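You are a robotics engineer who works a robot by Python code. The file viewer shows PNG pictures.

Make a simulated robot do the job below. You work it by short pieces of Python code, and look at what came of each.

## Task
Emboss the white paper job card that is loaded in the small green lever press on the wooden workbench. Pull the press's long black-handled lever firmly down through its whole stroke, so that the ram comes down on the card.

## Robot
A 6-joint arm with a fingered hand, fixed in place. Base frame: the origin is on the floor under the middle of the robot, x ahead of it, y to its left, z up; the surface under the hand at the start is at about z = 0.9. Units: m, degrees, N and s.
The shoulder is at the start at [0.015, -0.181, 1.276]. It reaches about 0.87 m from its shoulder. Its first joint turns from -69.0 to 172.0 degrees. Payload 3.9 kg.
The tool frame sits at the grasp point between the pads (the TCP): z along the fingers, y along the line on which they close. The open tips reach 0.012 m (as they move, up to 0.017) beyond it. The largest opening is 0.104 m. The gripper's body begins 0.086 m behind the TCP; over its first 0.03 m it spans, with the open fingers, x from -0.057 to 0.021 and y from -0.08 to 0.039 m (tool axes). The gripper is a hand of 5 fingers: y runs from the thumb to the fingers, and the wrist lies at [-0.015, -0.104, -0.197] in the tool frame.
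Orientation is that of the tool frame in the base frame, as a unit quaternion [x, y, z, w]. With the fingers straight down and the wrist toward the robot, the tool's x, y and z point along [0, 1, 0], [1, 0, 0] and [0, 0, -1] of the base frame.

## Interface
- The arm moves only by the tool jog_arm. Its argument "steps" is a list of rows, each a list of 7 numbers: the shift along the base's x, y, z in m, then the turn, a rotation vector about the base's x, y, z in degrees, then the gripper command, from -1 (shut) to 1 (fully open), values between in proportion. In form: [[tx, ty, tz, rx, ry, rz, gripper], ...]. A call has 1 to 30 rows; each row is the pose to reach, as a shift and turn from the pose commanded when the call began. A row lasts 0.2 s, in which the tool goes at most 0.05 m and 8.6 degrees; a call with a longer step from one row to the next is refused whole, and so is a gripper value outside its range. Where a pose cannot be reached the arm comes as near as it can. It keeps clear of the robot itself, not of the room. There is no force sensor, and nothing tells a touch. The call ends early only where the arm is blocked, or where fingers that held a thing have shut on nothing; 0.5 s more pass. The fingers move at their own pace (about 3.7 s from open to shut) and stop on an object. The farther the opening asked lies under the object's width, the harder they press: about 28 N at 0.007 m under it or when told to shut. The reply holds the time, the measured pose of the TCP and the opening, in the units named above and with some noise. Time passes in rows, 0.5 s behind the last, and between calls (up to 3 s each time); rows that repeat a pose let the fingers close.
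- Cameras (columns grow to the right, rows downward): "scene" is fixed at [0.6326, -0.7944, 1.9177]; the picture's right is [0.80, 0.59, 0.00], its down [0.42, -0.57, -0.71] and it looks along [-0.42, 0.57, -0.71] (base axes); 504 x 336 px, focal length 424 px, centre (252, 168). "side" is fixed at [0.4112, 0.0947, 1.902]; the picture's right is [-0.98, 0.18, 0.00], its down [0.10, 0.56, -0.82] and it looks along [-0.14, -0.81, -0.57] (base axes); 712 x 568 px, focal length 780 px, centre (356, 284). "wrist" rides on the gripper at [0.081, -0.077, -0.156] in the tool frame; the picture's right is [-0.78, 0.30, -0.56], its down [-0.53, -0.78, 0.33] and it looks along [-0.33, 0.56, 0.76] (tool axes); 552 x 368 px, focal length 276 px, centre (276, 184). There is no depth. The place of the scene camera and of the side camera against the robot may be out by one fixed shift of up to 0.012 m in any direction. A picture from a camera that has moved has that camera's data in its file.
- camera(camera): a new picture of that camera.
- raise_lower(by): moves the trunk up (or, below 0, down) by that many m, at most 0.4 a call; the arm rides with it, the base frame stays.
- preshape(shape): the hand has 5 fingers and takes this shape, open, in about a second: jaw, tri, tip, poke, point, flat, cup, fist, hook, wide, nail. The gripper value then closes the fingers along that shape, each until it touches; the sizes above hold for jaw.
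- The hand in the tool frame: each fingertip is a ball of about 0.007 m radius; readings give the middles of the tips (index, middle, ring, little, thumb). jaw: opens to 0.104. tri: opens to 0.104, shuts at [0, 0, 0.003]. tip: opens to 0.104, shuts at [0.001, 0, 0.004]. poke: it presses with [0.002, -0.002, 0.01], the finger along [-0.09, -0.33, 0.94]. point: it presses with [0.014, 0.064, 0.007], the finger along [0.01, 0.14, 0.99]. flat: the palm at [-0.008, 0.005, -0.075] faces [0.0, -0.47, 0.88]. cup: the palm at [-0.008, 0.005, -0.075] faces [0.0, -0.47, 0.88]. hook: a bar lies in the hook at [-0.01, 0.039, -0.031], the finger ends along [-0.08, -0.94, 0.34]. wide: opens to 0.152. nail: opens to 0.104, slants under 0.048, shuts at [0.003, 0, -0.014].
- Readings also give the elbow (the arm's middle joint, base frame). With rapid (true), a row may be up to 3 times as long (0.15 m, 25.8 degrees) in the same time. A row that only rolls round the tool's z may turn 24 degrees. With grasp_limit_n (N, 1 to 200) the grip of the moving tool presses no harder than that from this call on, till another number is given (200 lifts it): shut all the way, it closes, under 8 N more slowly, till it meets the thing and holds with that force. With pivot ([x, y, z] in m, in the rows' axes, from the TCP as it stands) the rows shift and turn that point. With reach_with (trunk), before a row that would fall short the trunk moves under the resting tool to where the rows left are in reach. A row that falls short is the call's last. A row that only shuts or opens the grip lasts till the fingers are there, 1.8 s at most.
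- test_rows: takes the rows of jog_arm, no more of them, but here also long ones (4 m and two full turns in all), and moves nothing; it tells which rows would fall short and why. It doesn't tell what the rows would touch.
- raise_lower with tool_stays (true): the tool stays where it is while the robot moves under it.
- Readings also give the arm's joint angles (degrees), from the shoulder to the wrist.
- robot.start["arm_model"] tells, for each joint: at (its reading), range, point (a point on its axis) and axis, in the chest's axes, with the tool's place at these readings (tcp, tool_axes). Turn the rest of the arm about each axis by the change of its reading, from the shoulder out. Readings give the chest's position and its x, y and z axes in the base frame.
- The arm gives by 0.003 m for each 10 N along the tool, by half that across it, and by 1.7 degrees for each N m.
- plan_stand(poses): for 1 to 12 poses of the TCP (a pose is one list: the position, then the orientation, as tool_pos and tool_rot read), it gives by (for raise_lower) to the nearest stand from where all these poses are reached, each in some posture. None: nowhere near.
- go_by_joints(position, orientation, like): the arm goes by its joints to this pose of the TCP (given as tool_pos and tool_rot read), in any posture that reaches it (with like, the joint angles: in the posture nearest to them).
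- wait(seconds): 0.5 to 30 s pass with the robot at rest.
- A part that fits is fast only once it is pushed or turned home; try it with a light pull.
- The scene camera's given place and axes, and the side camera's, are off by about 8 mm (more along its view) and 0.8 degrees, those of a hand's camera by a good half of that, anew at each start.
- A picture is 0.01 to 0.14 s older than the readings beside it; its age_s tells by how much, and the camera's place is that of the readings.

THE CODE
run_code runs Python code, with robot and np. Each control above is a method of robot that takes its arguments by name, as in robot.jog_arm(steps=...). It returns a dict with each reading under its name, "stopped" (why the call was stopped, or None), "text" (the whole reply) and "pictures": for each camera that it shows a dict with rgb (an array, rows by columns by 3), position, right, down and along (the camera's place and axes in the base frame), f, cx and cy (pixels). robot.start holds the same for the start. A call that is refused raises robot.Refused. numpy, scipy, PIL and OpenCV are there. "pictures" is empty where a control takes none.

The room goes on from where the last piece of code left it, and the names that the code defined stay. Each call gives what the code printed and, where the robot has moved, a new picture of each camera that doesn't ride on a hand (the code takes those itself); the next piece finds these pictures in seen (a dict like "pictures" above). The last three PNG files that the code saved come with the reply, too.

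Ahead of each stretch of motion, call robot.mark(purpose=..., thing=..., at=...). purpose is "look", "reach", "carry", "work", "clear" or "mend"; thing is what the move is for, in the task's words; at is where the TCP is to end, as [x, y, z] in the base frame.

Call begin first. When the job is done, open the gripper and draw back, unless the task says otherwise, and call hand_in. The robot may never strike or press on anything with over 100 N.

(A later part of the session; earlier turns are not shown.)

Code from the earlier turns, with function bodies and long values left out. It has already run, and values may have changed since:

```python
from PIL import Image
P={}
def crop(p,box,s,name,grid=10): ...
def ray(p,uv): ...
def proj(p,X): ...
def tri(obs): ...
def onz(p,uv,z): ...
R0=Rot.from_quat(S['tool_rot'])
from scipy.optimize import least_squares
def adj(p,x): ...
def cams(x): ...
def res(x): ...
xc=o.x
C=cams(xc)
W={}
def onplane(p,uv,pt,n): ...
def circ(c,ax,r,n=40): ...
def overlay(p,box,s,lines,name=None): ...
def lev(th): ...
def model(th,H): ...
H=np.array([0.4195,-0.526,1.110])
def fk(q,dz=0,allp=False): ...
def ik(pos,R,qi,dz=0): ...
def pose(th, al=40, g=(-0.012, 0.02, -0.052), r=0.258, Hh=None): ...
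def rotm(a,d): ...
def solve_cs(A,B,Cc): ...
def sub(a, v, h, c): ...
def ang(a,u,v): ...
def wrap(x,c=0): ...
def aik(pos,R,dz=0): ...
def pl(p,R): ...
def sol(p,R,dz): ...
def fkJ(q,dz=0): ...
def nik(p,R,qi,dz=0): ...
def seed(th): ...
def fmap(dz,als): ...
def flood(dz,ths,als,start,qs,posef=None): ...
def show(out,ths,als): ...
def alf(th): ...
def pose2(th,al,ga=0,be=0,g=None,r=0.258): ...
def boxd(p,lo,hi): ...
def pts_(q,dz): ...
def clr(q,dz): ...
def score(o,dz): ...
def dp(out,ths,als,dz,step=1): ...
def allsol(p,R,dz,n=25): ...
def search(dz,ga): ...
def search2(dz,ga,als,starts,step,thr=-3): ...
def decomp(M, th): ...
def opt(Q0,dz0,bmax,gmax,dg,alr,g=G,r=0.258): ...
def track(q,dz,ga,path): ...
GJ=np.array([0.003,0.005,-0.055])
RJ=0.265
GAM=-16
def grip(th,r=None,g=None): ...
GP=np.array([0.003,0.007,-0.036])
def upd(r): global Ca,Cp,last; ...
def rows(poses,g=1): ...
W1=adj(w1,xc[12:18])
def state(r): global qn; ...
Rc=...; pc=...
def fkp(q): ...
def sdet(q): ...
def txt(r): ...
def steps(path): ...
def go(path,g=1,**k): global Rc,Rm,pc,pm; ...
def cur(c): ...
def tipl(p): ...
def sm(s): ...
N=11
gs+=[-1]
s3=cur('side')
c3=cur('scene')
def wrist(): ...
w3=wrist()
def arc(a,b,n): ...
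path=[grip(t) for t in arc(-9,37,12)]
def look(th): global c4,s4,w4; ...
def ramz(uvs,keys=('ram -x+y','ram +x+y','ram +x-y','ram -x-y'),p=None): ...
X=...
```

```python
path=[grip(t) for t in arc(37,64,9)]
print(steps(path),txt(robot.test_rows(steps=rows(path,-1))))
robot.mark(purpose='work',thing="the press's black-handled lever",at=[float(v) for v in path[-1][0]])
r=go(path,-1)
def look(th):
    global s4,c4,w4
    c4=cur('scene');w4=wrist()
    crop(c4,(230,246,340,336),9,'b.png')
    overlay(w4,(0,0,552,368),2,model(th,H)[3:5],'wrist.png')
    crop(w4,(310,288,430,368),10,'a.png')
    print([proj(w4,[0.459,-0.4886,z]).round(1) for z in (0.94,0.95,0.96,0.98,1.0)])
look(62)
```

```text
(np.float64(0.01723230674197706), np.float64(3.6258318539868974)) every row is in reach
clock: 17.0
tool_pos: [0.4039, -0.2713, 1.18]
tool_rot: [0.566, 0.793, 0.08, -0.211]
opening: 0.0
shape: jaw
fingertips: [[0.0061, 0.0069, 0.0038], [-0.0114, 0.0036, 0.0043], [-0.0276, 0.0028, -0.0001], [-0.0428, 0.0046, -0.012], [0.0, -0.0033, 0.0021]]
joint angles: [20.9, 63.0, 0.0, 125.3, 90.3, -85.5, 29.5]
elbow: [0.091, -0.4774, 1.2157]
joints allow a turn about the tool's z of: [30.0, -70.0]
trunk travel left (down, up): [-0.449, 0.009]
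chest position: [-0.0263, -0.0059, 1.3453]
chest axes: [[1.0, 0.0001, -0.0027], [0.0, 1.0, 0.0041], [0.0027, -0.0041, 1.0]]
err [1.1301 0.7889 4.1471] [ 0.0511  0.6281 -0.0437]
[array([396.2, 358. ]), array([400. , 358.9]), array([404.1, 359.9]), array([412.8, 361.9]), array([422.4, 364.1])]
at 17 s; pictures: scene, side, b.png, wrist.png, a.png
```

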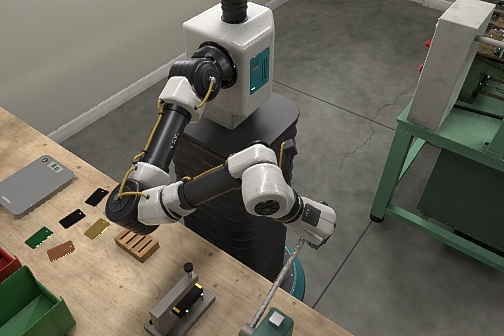

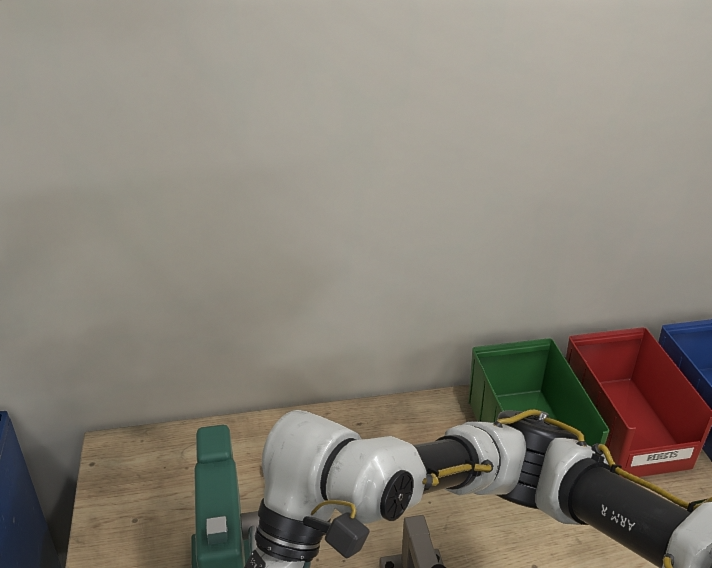

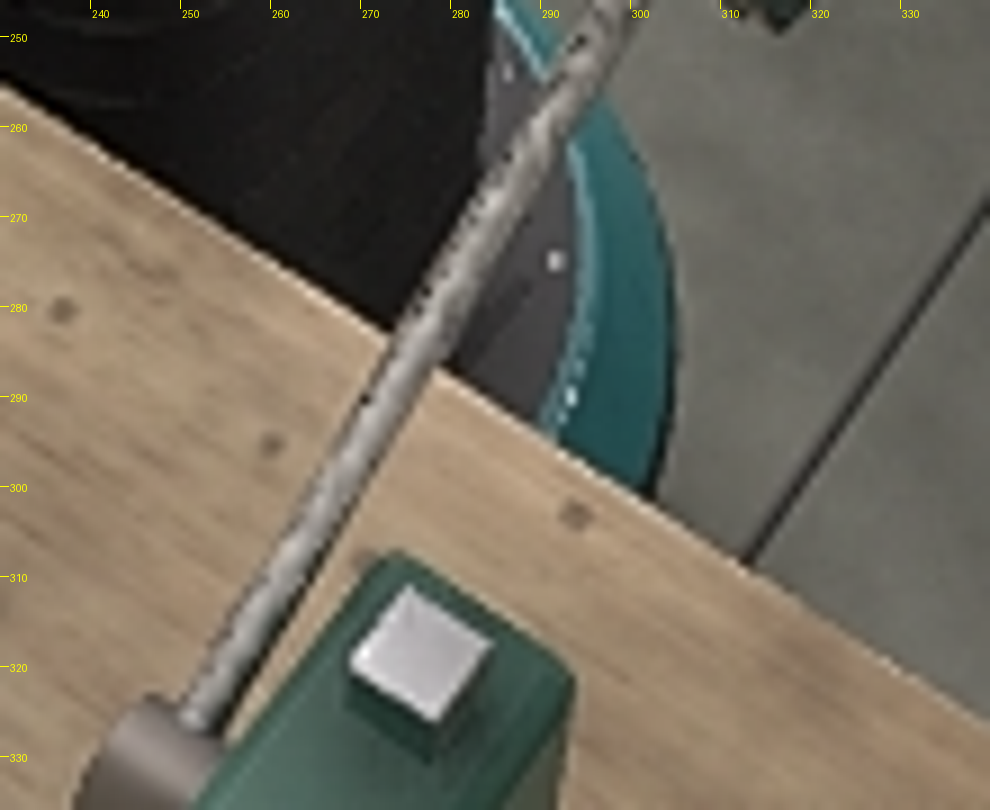

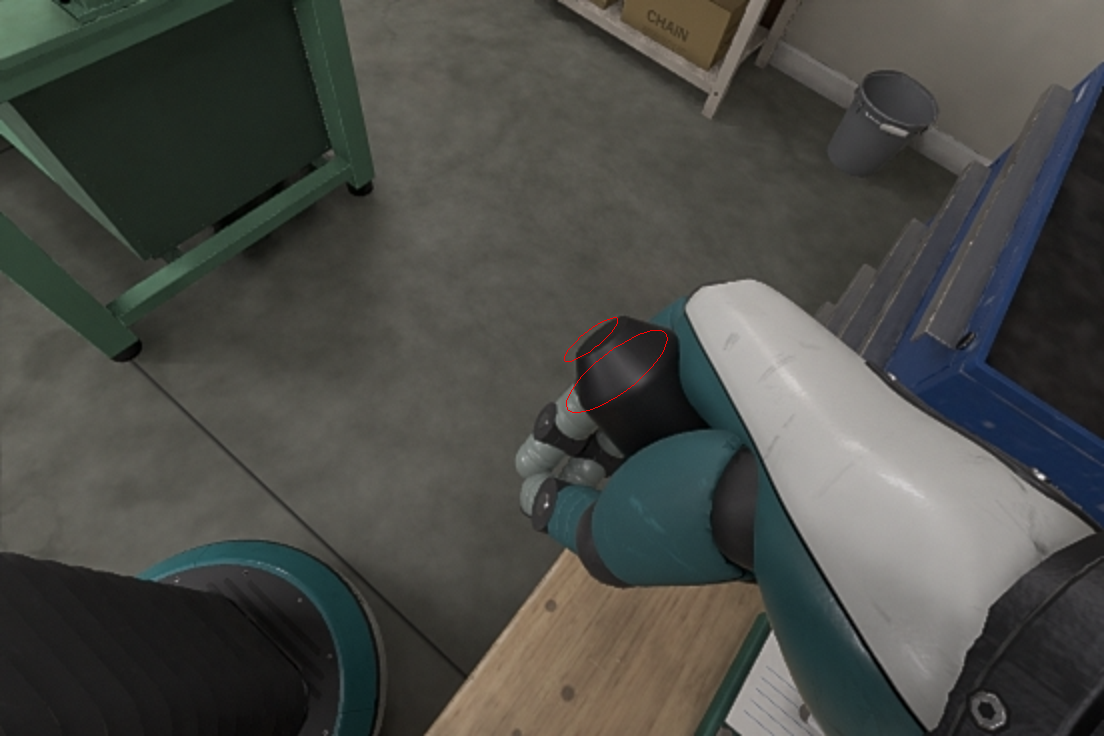

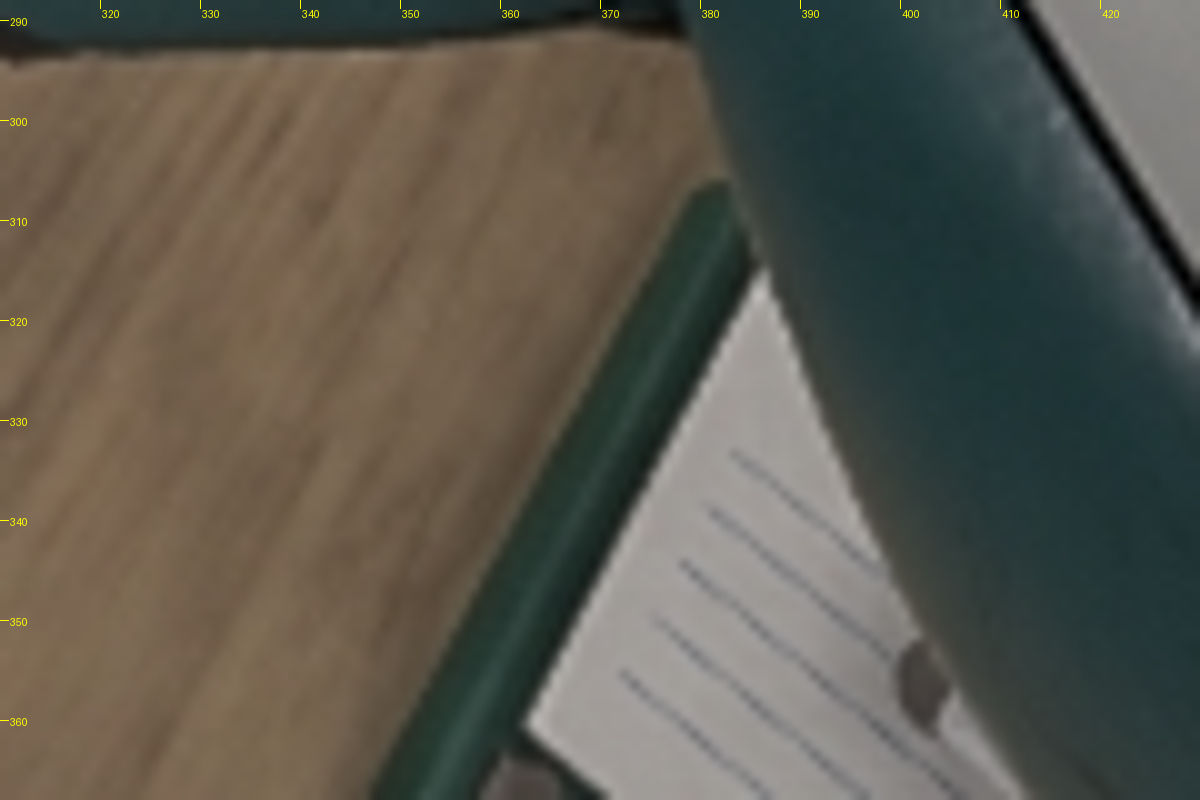

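```python
print('card',tri([(C['wrist'],(181.3,240.5)),(W1,(173.6,245.6)),(w4,(362.4,360.5))]))
print(ramz([(230+409/9,246+585/9),(230+494/9,246+644/9),(230+436/9,246+724/9),(230+349/9,246+665/9)]))
X=onplane(C['scene'],(230+596/9,246+30/9),H,[1,0,0]);print(np.degrees(np.arctan2(*(X-H)[1:])))
s4=cur('side');crop(s4,(190,500,250,560),16,'b.png',5)
overlay(w4,(380,338,420,368),28,[circ([0.459,-0.4886,z],[0,0,1],.008) for z in (0.95,0.96)],'a.png')
print(Rc.inv().apply(pm-pc)*1000)
```

```text
card (array([ 0.424 , -0.4508,  0.9376]), [array([ 0.4, -0. ]), array([ 0.5, -0.7]), array([-1.8,  1.1])])
(np.float64(0.0429104775990713), array([-0.1, -0.1, -0.5, -0.2, -0.2,  0.1,  0.3,  0. ]))
59.55758794022677
[ 2.1176  0.9042 -3.7143]
at 17 s; pictures: b.png, a.png
```

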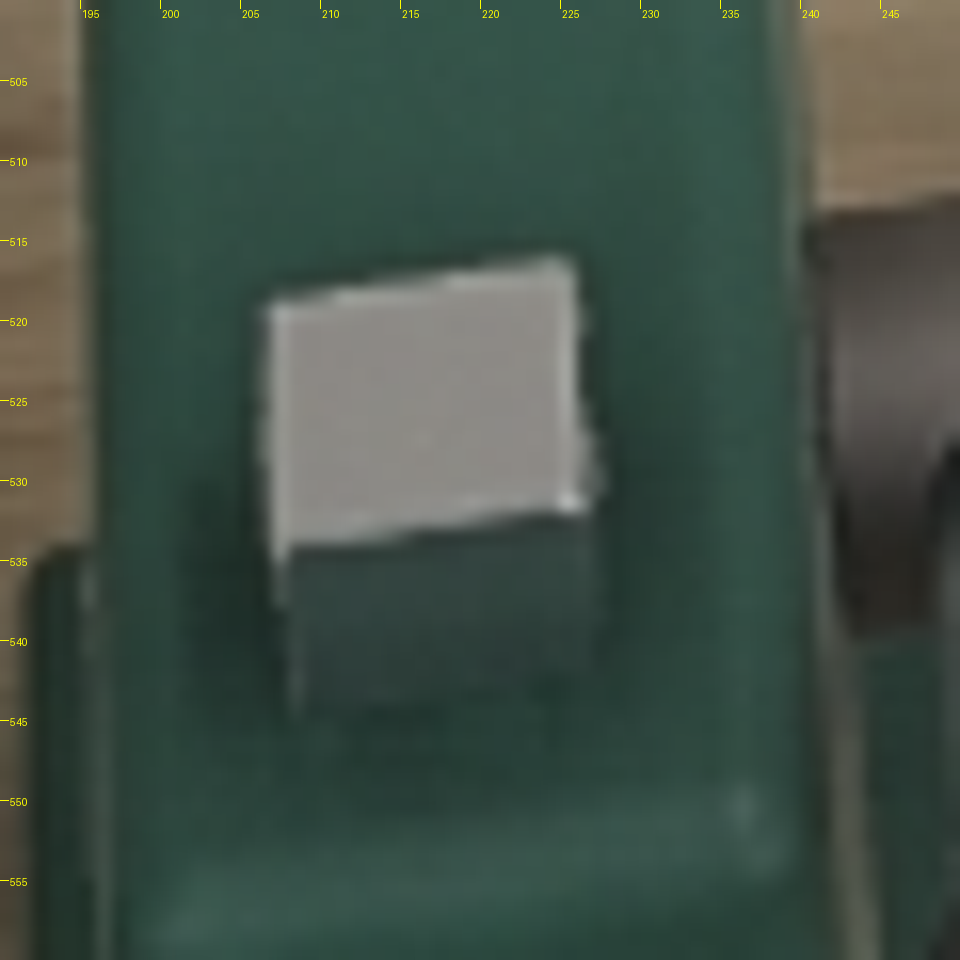

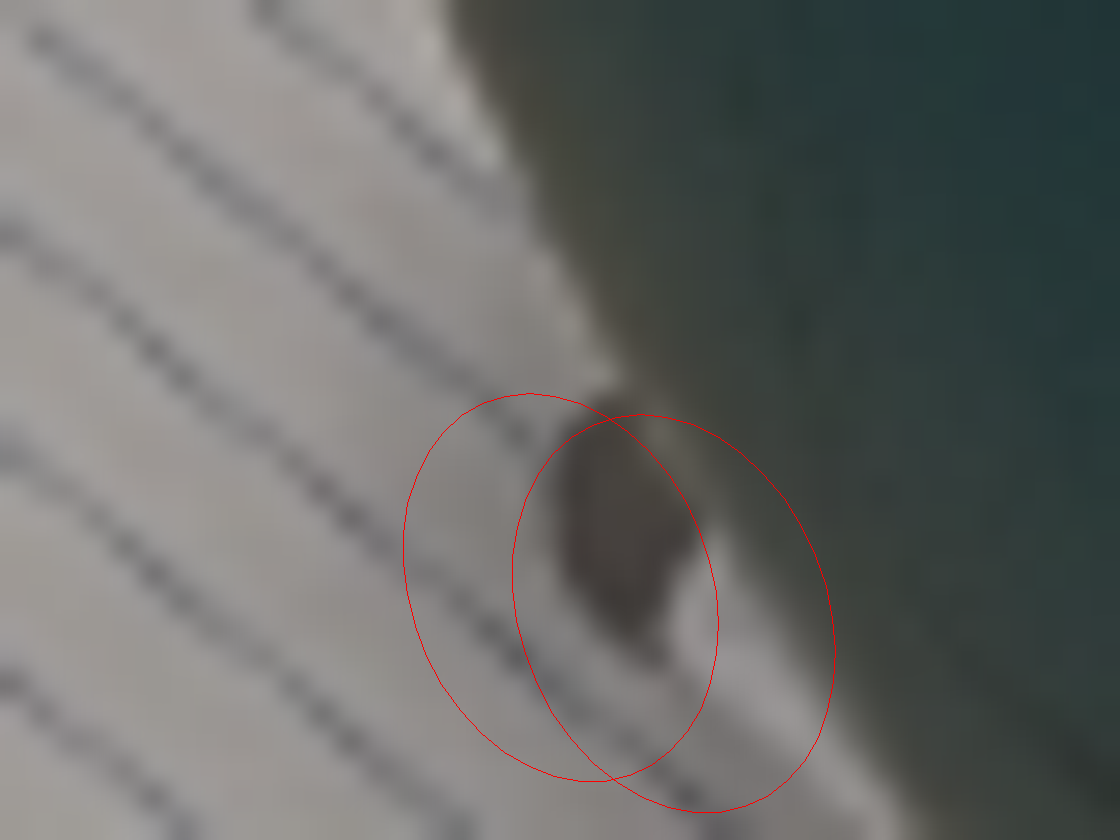

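```python
path=[grip(t) for t in arc(64,80,6)]
print(steps(path),txt(robot.test_rows(steps=rows(path,-1))))
robot.mark(purpose='work',thing="the press's black-handled lever",at=[float(v) for v in path[-1][0]])
r=go(path,-1); print(Rc.inv().apply(pm-pc)*1000)
look(76)
def ramside():
    a=np.mean([robot.camera(camera='side')['pictures']['side']['rgb'][:,:,0].astype(float) for _ in range(2)],0)[485:560,196:234]
    w=np.clip((a-70)/50,0,1);ys,xs=np.mgrid[485:560,196:234]
    return (w*(xs+.5)).sum()/w.sum(),(w*(ys+.5)).sum()/w.sum(),w.sum()
RT=np.mean([W[k] for k in W if k[:3]=='ram'],0)
def ramtravel():
    u,v,n=ramside();ds=np.linspace(0,0.09,91);return round(float(np.interp(v,[proj(C['side'],RT-[0,0,d])[1] for d in ds],ds))*1000,1),round(n)
print('ram',ramtravel())
```

```text
(np.float64(0.015385688614361159), np.float64(3.2088109133394616)) every row is in reach
clock: 18.8
tool_pos: [0.4162, -0.2636, 1.1369]
tool_rot: [0.599, 0.792, 0.047, -0.108]
opening: 0.0006
shape: jaw
fingertips: [[0.0067, 0.0062, 0.0041], [-0.0109, 0.005, 0.0026], [-0.0272, 0.0044, -0.0002], [-0.0424, 0.0061, -0.0116], [0.0001, -0.0083, 0.0036]]
joint angles: [17.6, 46.8, 0.0, 131.4, 63.9, -95.6, 27.0]
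elbow: [0.1077, -0.4228, 1.1399]
joints allow a turn about the tool's z of: [20.0, -70.0]
trunk travel left (down, up): [-0.449, 0.008]
chest position: [-0.0304, -0.0063, 1.3449]
chest axes: [[1.0, -0.0001, 0.0002], [0.0001, 1.0, 0.0044], [-0.0002, -0.0044, 1.0]]
stopped in row 6: the arm was blocked; the commanded pose is now the measured one
STOPPED stopped in row 6: the arm was blocked; the commanded pose is now the measured one
err [ 6.9625 -1.981  35.1241] [ 3.627   0.166  -0.9747]
[0. 0. 0.]
[array([366.5, 356.4]), array([371.2, 357.4]), array([376.1, 358.3]), array([386.5, 360.4]), array([398.1, 362.8])]
ram (45.9, 308)
at 19 s; pictures: scene, side, b.png, wrist.png, a.png
```

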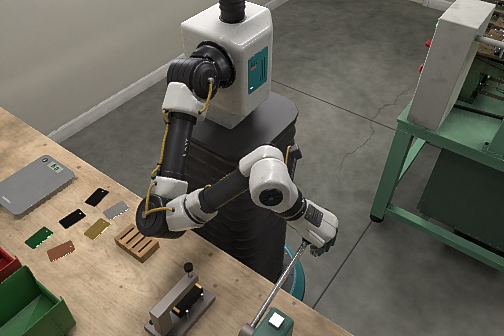

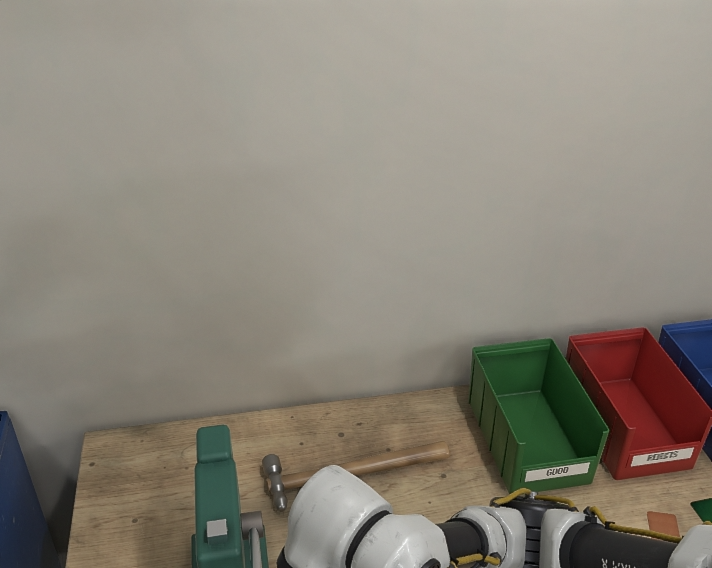

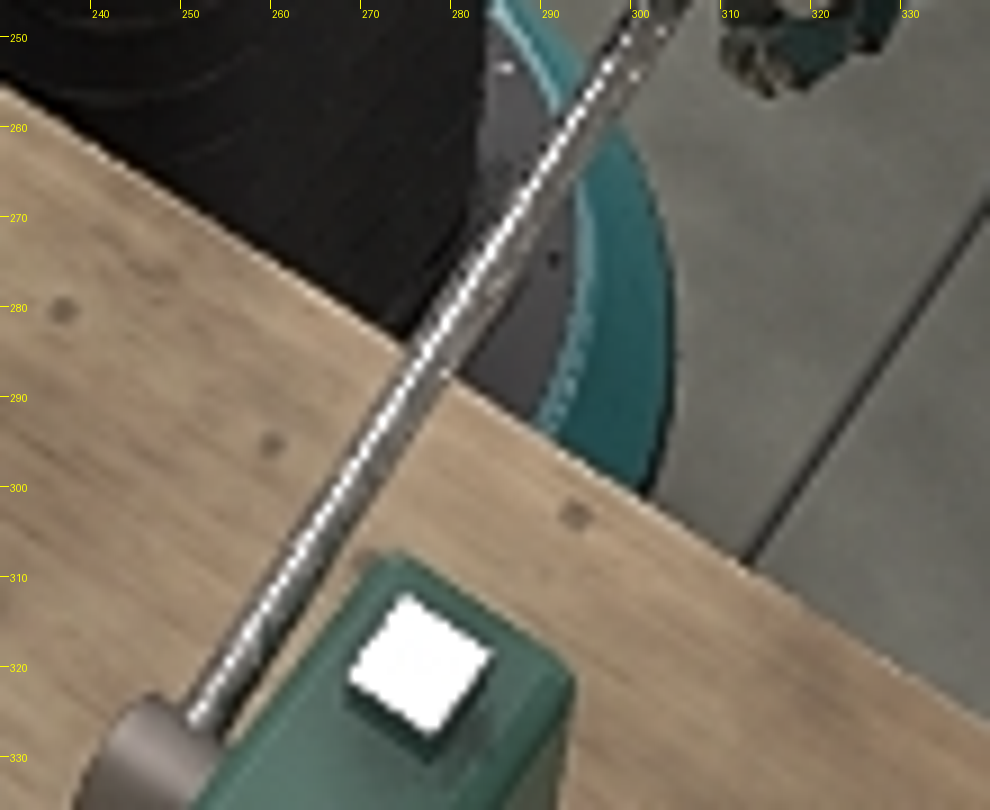

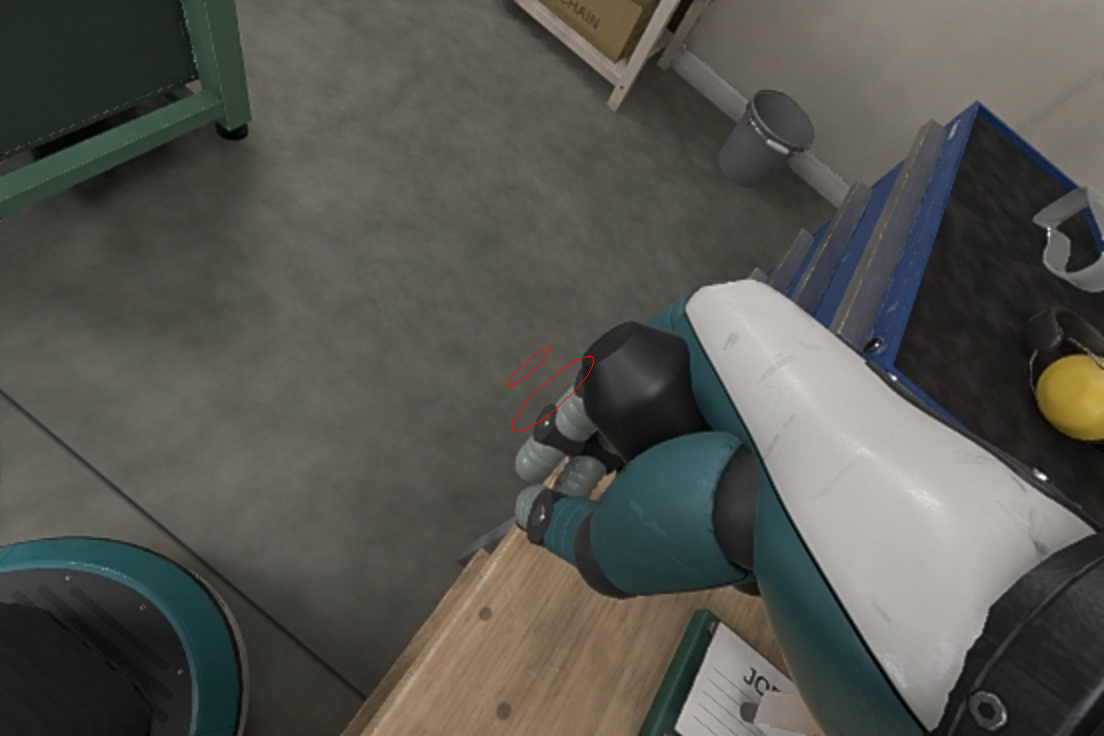

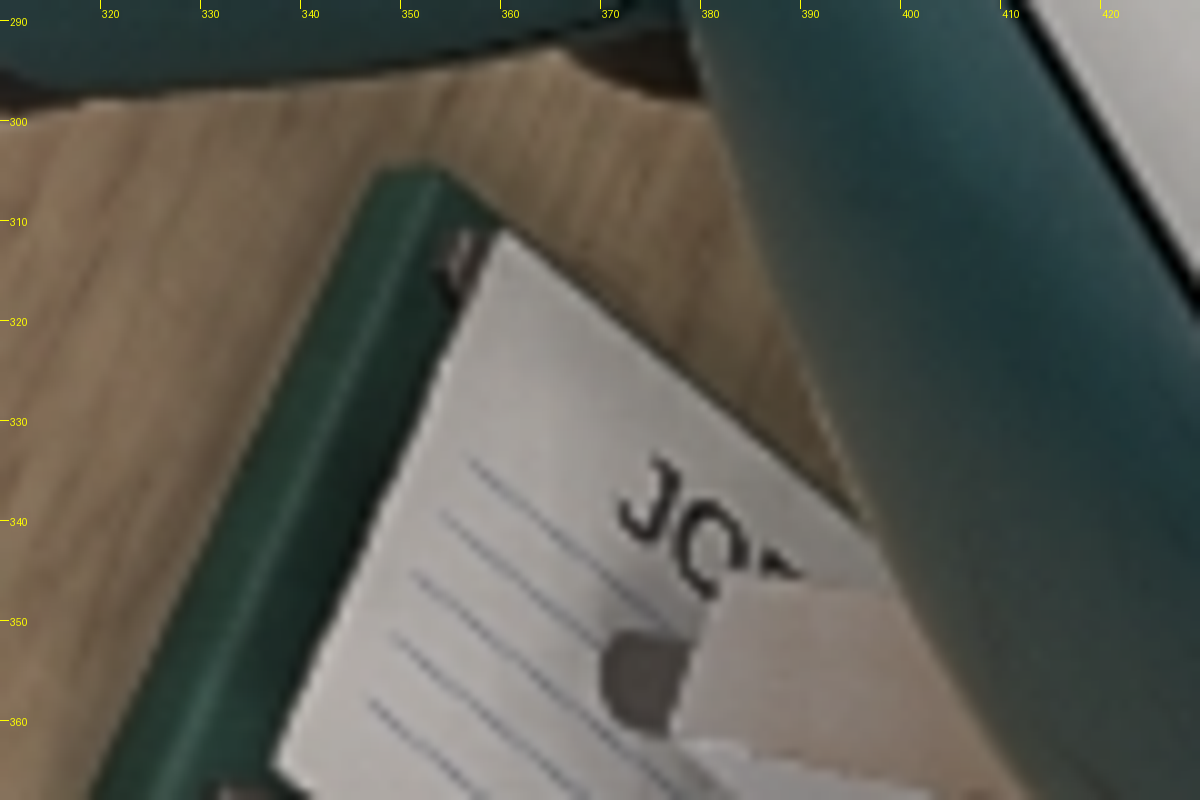

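```python
print(ramz([(230+407/9,246+592/9),(230+495/9,246+653/9),(230+431/9,246+737/9),(230+346/9,246+676/9)]))
X=onplane(C['scene'],(230+642/9,246+30/9),H,[1,0,0]);print('lever',np.degrees(np.arctan2(*(X-H)[1:])))
ds=np.linspace(0,0.09,91);print('before',np.interp(525.3,[proj(C['side'],RT-[0,0,d])[1] for d in ds],ds),ramside(),ramtravel())
def avg(c,n=6): return np.mean([robot.camera(camera=c)['pictures'][c]['rgb'].astype(float) for _ in range(n)],0).astype(np.uint8)
w5=dict(w4,rgb=avg('wrist')); crop(w5,(355,330,405,368),24,'a.png',5)
s5=dict(C['side'],rgb=avg('side'));crop(s5,(190,500,270,568),14,'b.png',5)
print('card',tri([(C['wrist'],(181.3,240.5)),(W1,(173.6,245.6)),(w4,(337.3,364.7))]))
print('card',tri([(C['wrist'],(195.5,213.7)),(W1,(187.7,220)),(w4,(360.2,310.7))]))
X=pm+Rm.apply(GJ)-H;print(X,np.degrees(np.arctan2(X[1],X[2])),np.linalg.norm(X),decomp(Rm.as_matrix(),0))
overlay(w5,(250,130,400,260),7,sum([model(t,H)[3:5] for t in (66,68,70)],[]),'c.png')
```

```text
(np.float64(0.04749122630507278), array([ 0.1,  0.3, -0.8, -0. ,  0.2, -0.2,  0.6, -0.1]))
lever 70.16120275648936
before 0.04090967056958808 (np.float64(216.80997532147035), np.float64(528.1204052474349), np.float64(307.96)) (45.9, 308)
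card (array([ 0.4207, -0.4485,  0.9494]), [array([ 0.4, -0.1]), array([ 0.3, -0.8]), array([-1.4,  1.7])])
card (array([ 0.4973, -0.4471,  0.9518]), [array([ 0.5, -0.2]), array([-0.1, -0.4]), array([-0.7,  1.2])])
[0.007  0.2554 0.0808] 72.44781460907934 0.26795773854986576 (np.float64(-6.824504543423289), np.float64(-15.012161175366018), np.float64(-76.38320466473215))
at 19 s; pictures: a.png, b.png, c.png
```

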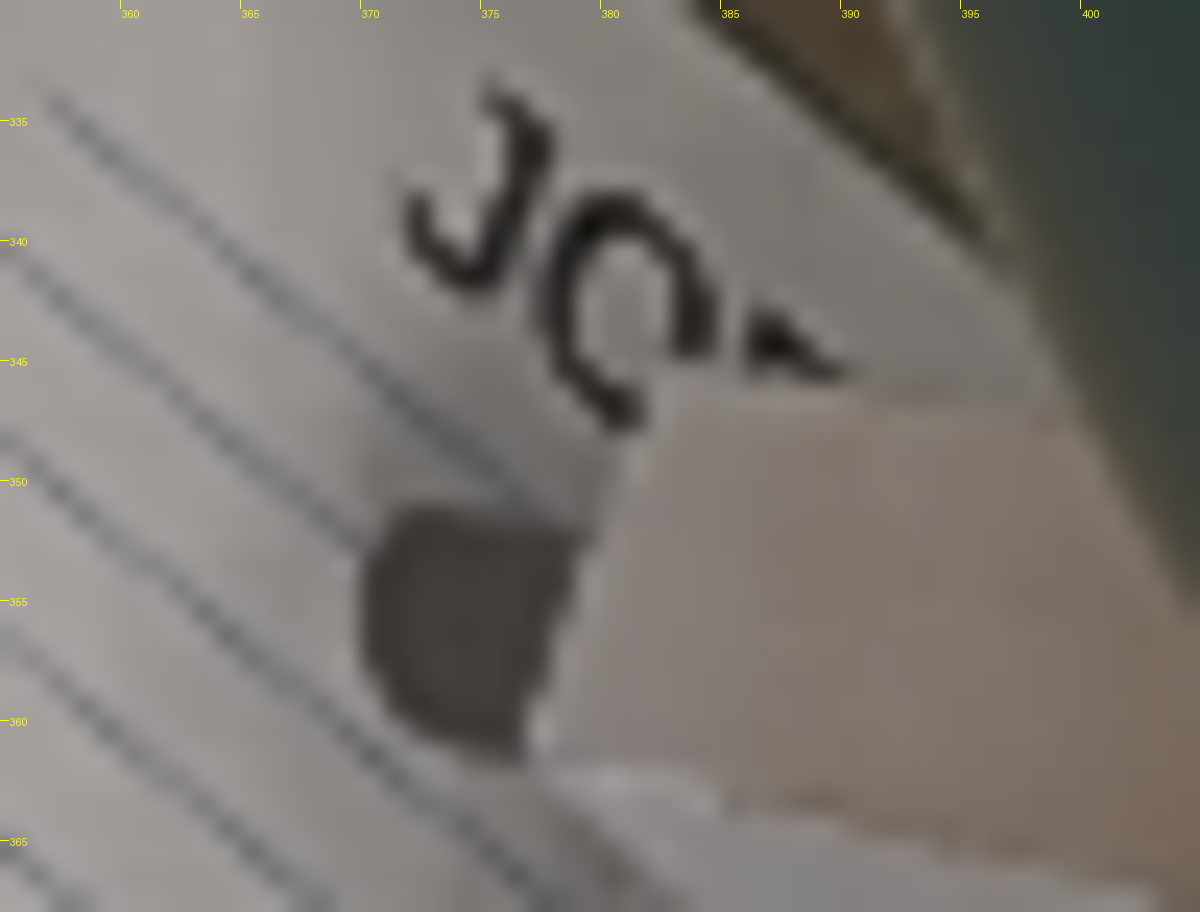

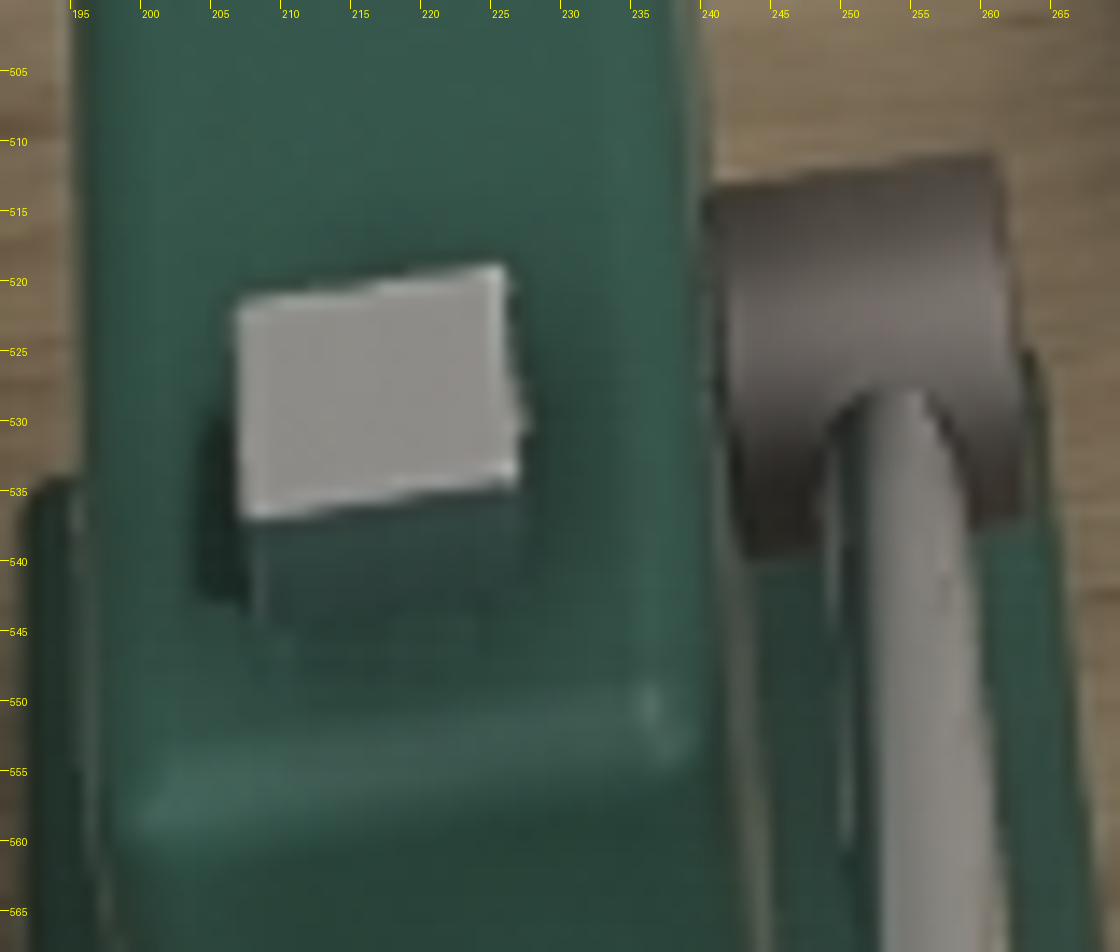

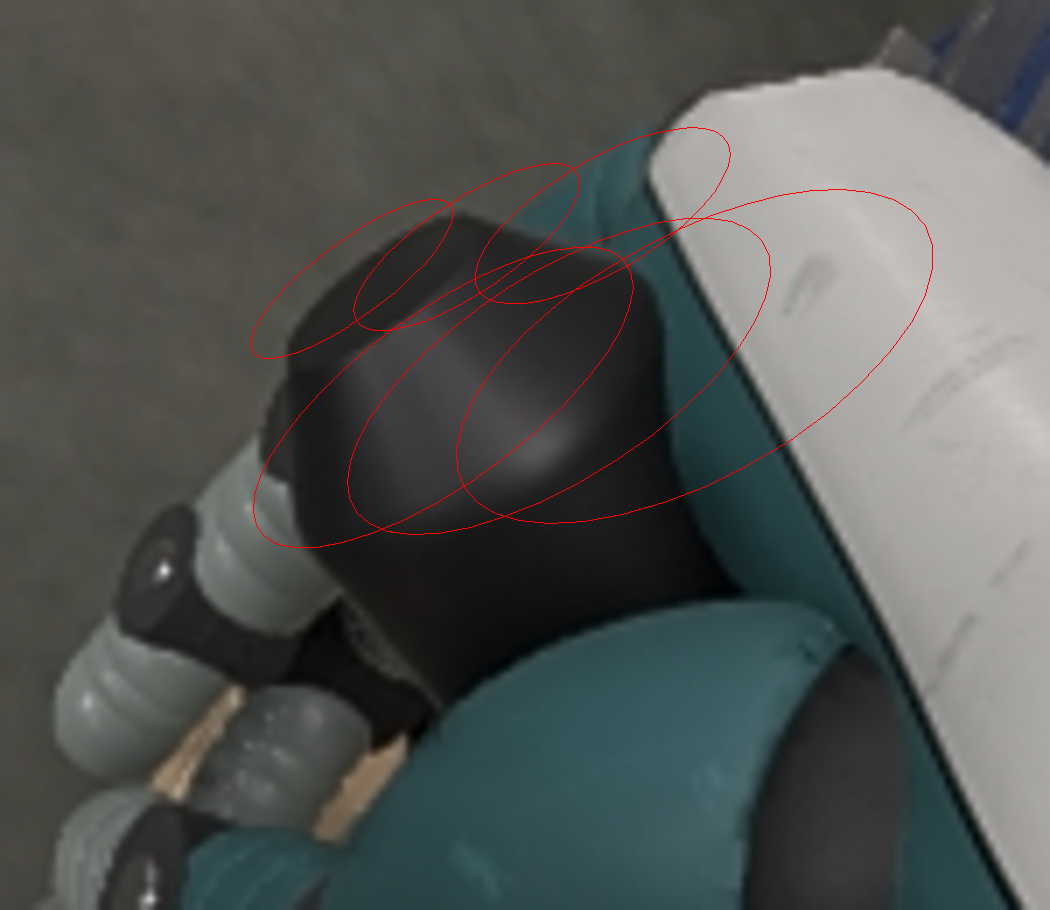

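```python
wn=wrist(); print('drift',(wn['position']-w4['position'])*1000)
pb,Rb=pc.copy(),Rc; tn=lev(160)
def handle_th(w):
    # lever angle from the rod in the scene picture
    return None
def dieuv(w):
    a=w['rgb'].astype(float).mean(2); c=proj(w,[0.459,-0.4886,0.955]); 
    return c.round(1)
robot.mark(purpose='work',thing="the press's black-handled lever",at=[float(v) for v in pb+0.012*tn])
path=[(pb+d*tn+[-0.25*d,0,0],Rb) for d in (0.004,0.008,0.011)]
r=go(path,-1); print('moved along tangent',(pm-pb)@tn*1000,'give',Rc.inv().apply(pm-pc)*1000,'ram',ramtravel(),ramtravel())
w6=wrist(); w6=dict(w6,rgb=avg('wrist')); crop(w6,(355,330,405,368),24,'a.png',5)
c6=cur('scene');crop(c6,(230,246,340,336),9,'b.png')
overlay(w6,(250,130,400,260),7,sum([model(t,H)[3:5] for t in (70,72)],[]),'c.png')
```

```text
drift [0. 0. 0.]
clock: 19.9
tool_pos: [0.4157, -0.2628, 1.1345]
tool_rot: [0.601, 0.791, 0.05, -0.106]
opening: 0.0011
shape: jaw
fingertips: [[0.0056, 0.0074, 0.0049], [-0.0105, 0.0069, 0.0028], [-0.027, 0.008, 0.0003], [-0.0434, 0.0091, -0.0122], [0.0, -0.0089, 0.0029]]
joint angles: [17.0, 46.3, 0.0, 131.8, 63.1, -95.3, 27.0]
elbow: [0.1079, -0.4235, 1.136]
joints allow a turn about the tool's z of: [20.0, -70.0]
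trunk travel left (down, up): [-0.449, 0.008]
chest position: [-0.0305, -0.0073, 1.3462]
chest axes: [[1.0, -0.0002, 0.0006], [0.0002, 1.0, 0.0051], [-0.0006, -0.0051, 1.0]]
err [ 2.25   -2.9622  7.9366] [ 0.1156 -0.3642 -0.298 ]
moved along tangent 2.528878404546683 give [-1.5588  0.8985 -8.5785] ram (45.9, 308) (45.9, 308)
at 20 s; pictures: scene, side, a.png, b.png, c.png
```

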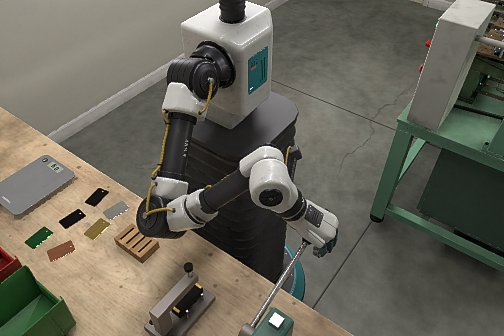

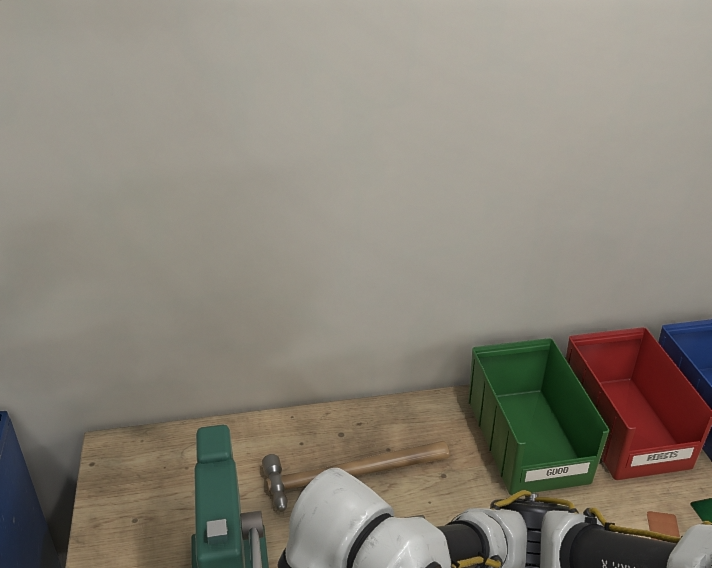

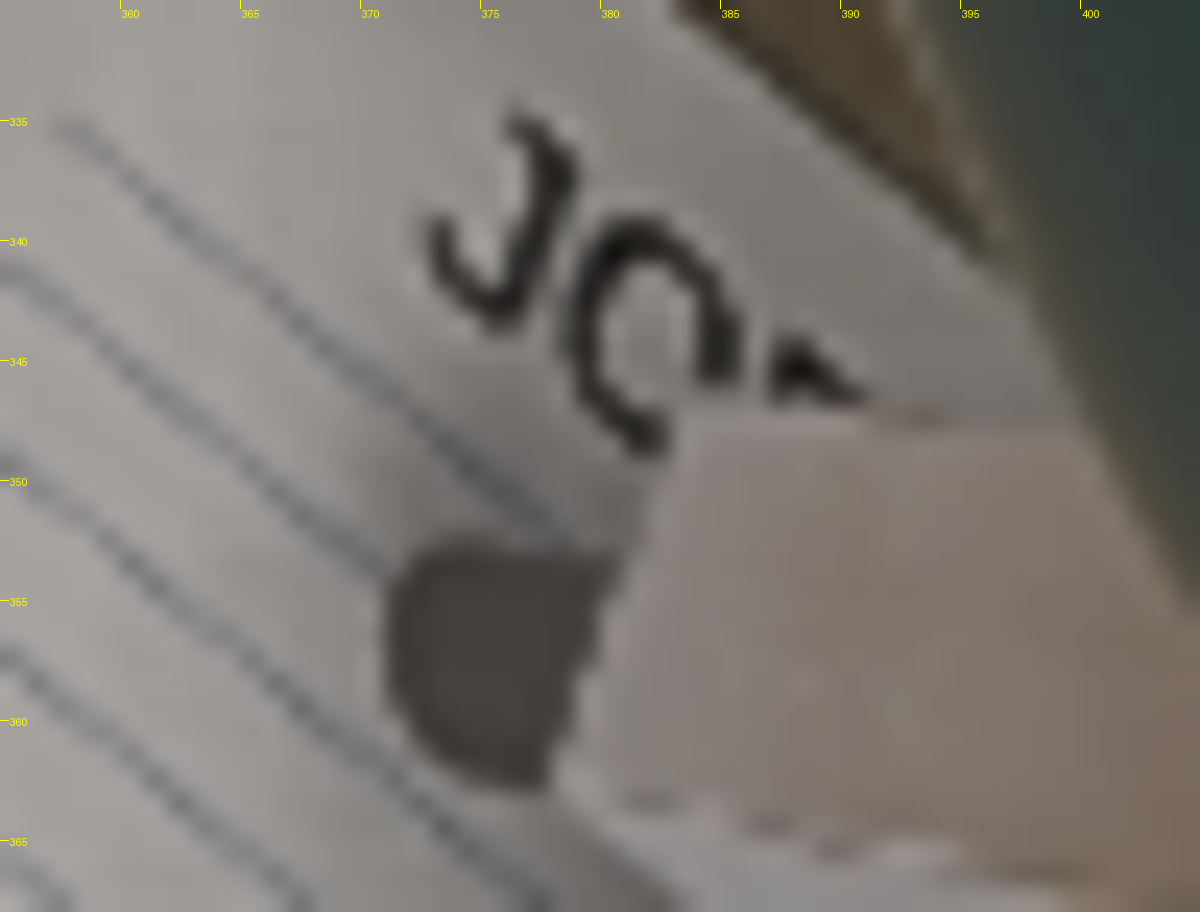

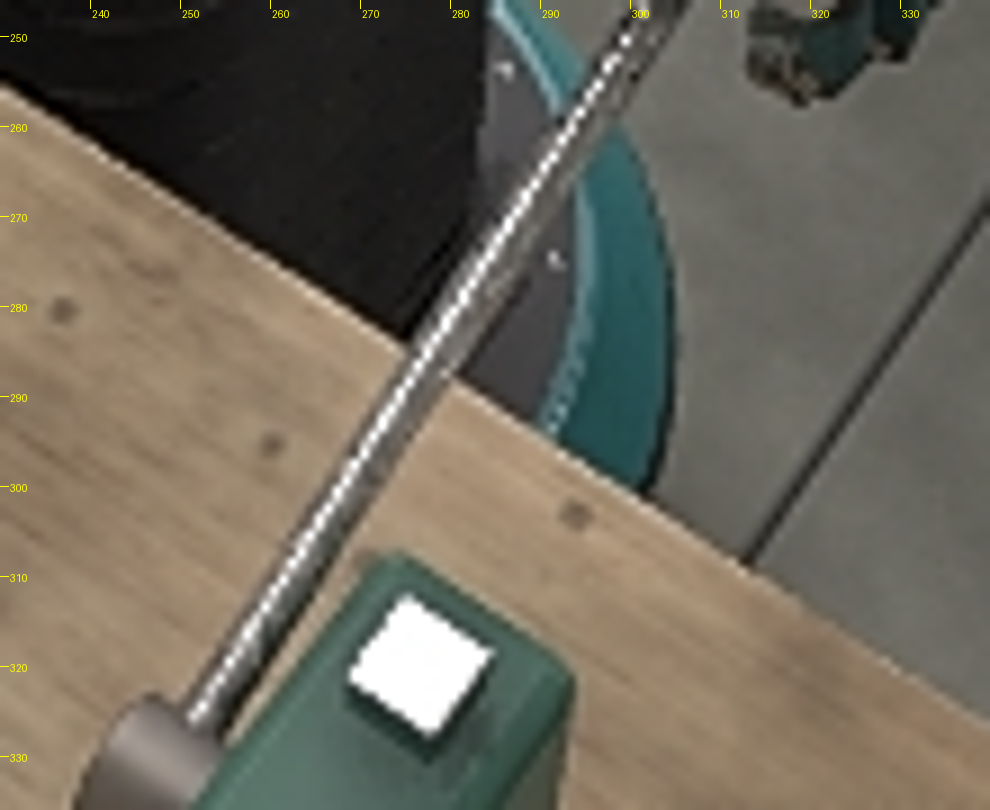

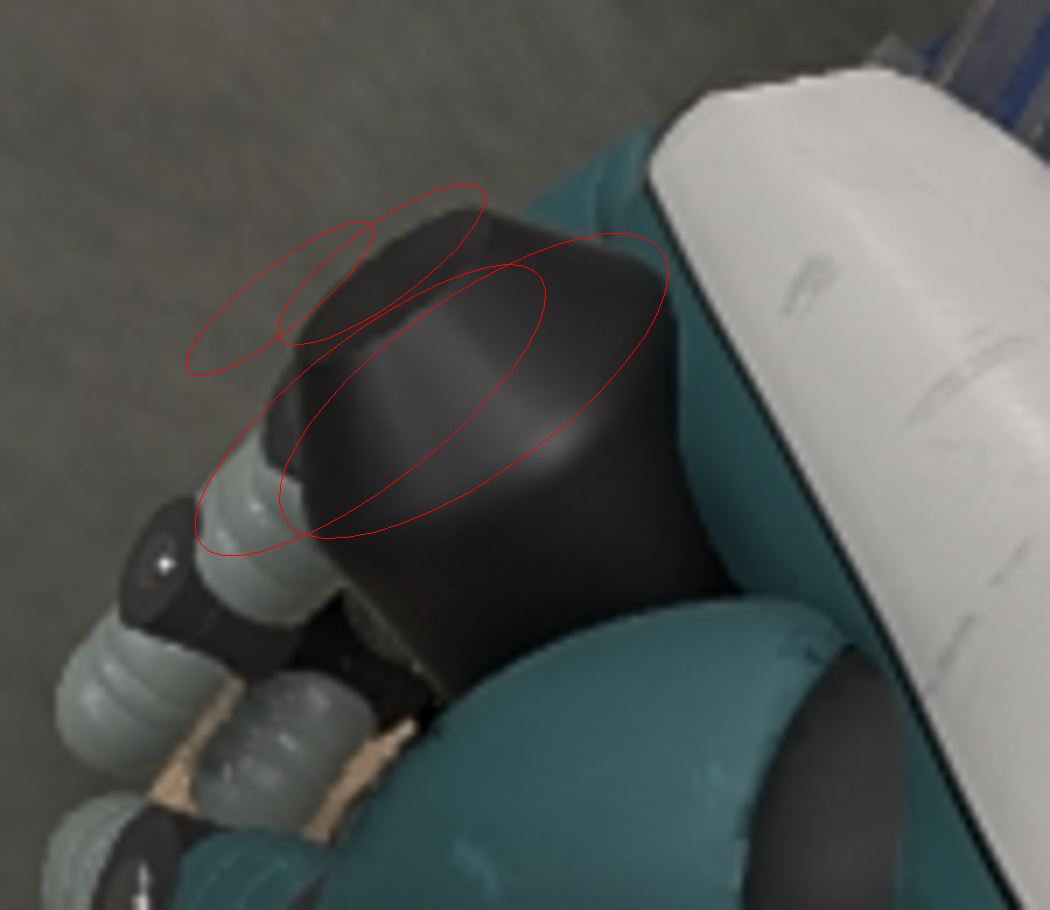

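```python
crop(w6,(325,300,405,368),15,'a.png',5)
crop(P['wrist'],(175,205,235,270),17,'b.png',5)
import cv2
def rect(p,z,s=8):
    xs=np.arange(0.41,0.51,0.001/s*1);ys=np.arange(-0.44,-0.54,-0.001/s*1);X,Y=np.meshgrid(xs,ys)
    V=np.stack([X,Y,np.full_like(X,z)],-1)-p['position'];d=V@p['along']
    u=p['cx']+p['f']*(V@p['right'])/d-.5;v=p['cy']+p['f']*(V@p['down'])/d-.5
    im=cv2.remap(p['rgb'],u.astype('f4'),v.astype('f4'),cv2.INTER_CUBIC)
    cv2.circle(im,(int((RT[0]-0.41)*1000*s),int((-0.44-RT[1])*1000*s)),int(6*s),(255,0,0),1)
    return im
Image.fromarray(np.hstack([rect(C['wrist'],0.9505),rect(w6,0.9505)])).save('c.png')
```

```text
at 20 s; pictures: a.png, b.png, c.png
```

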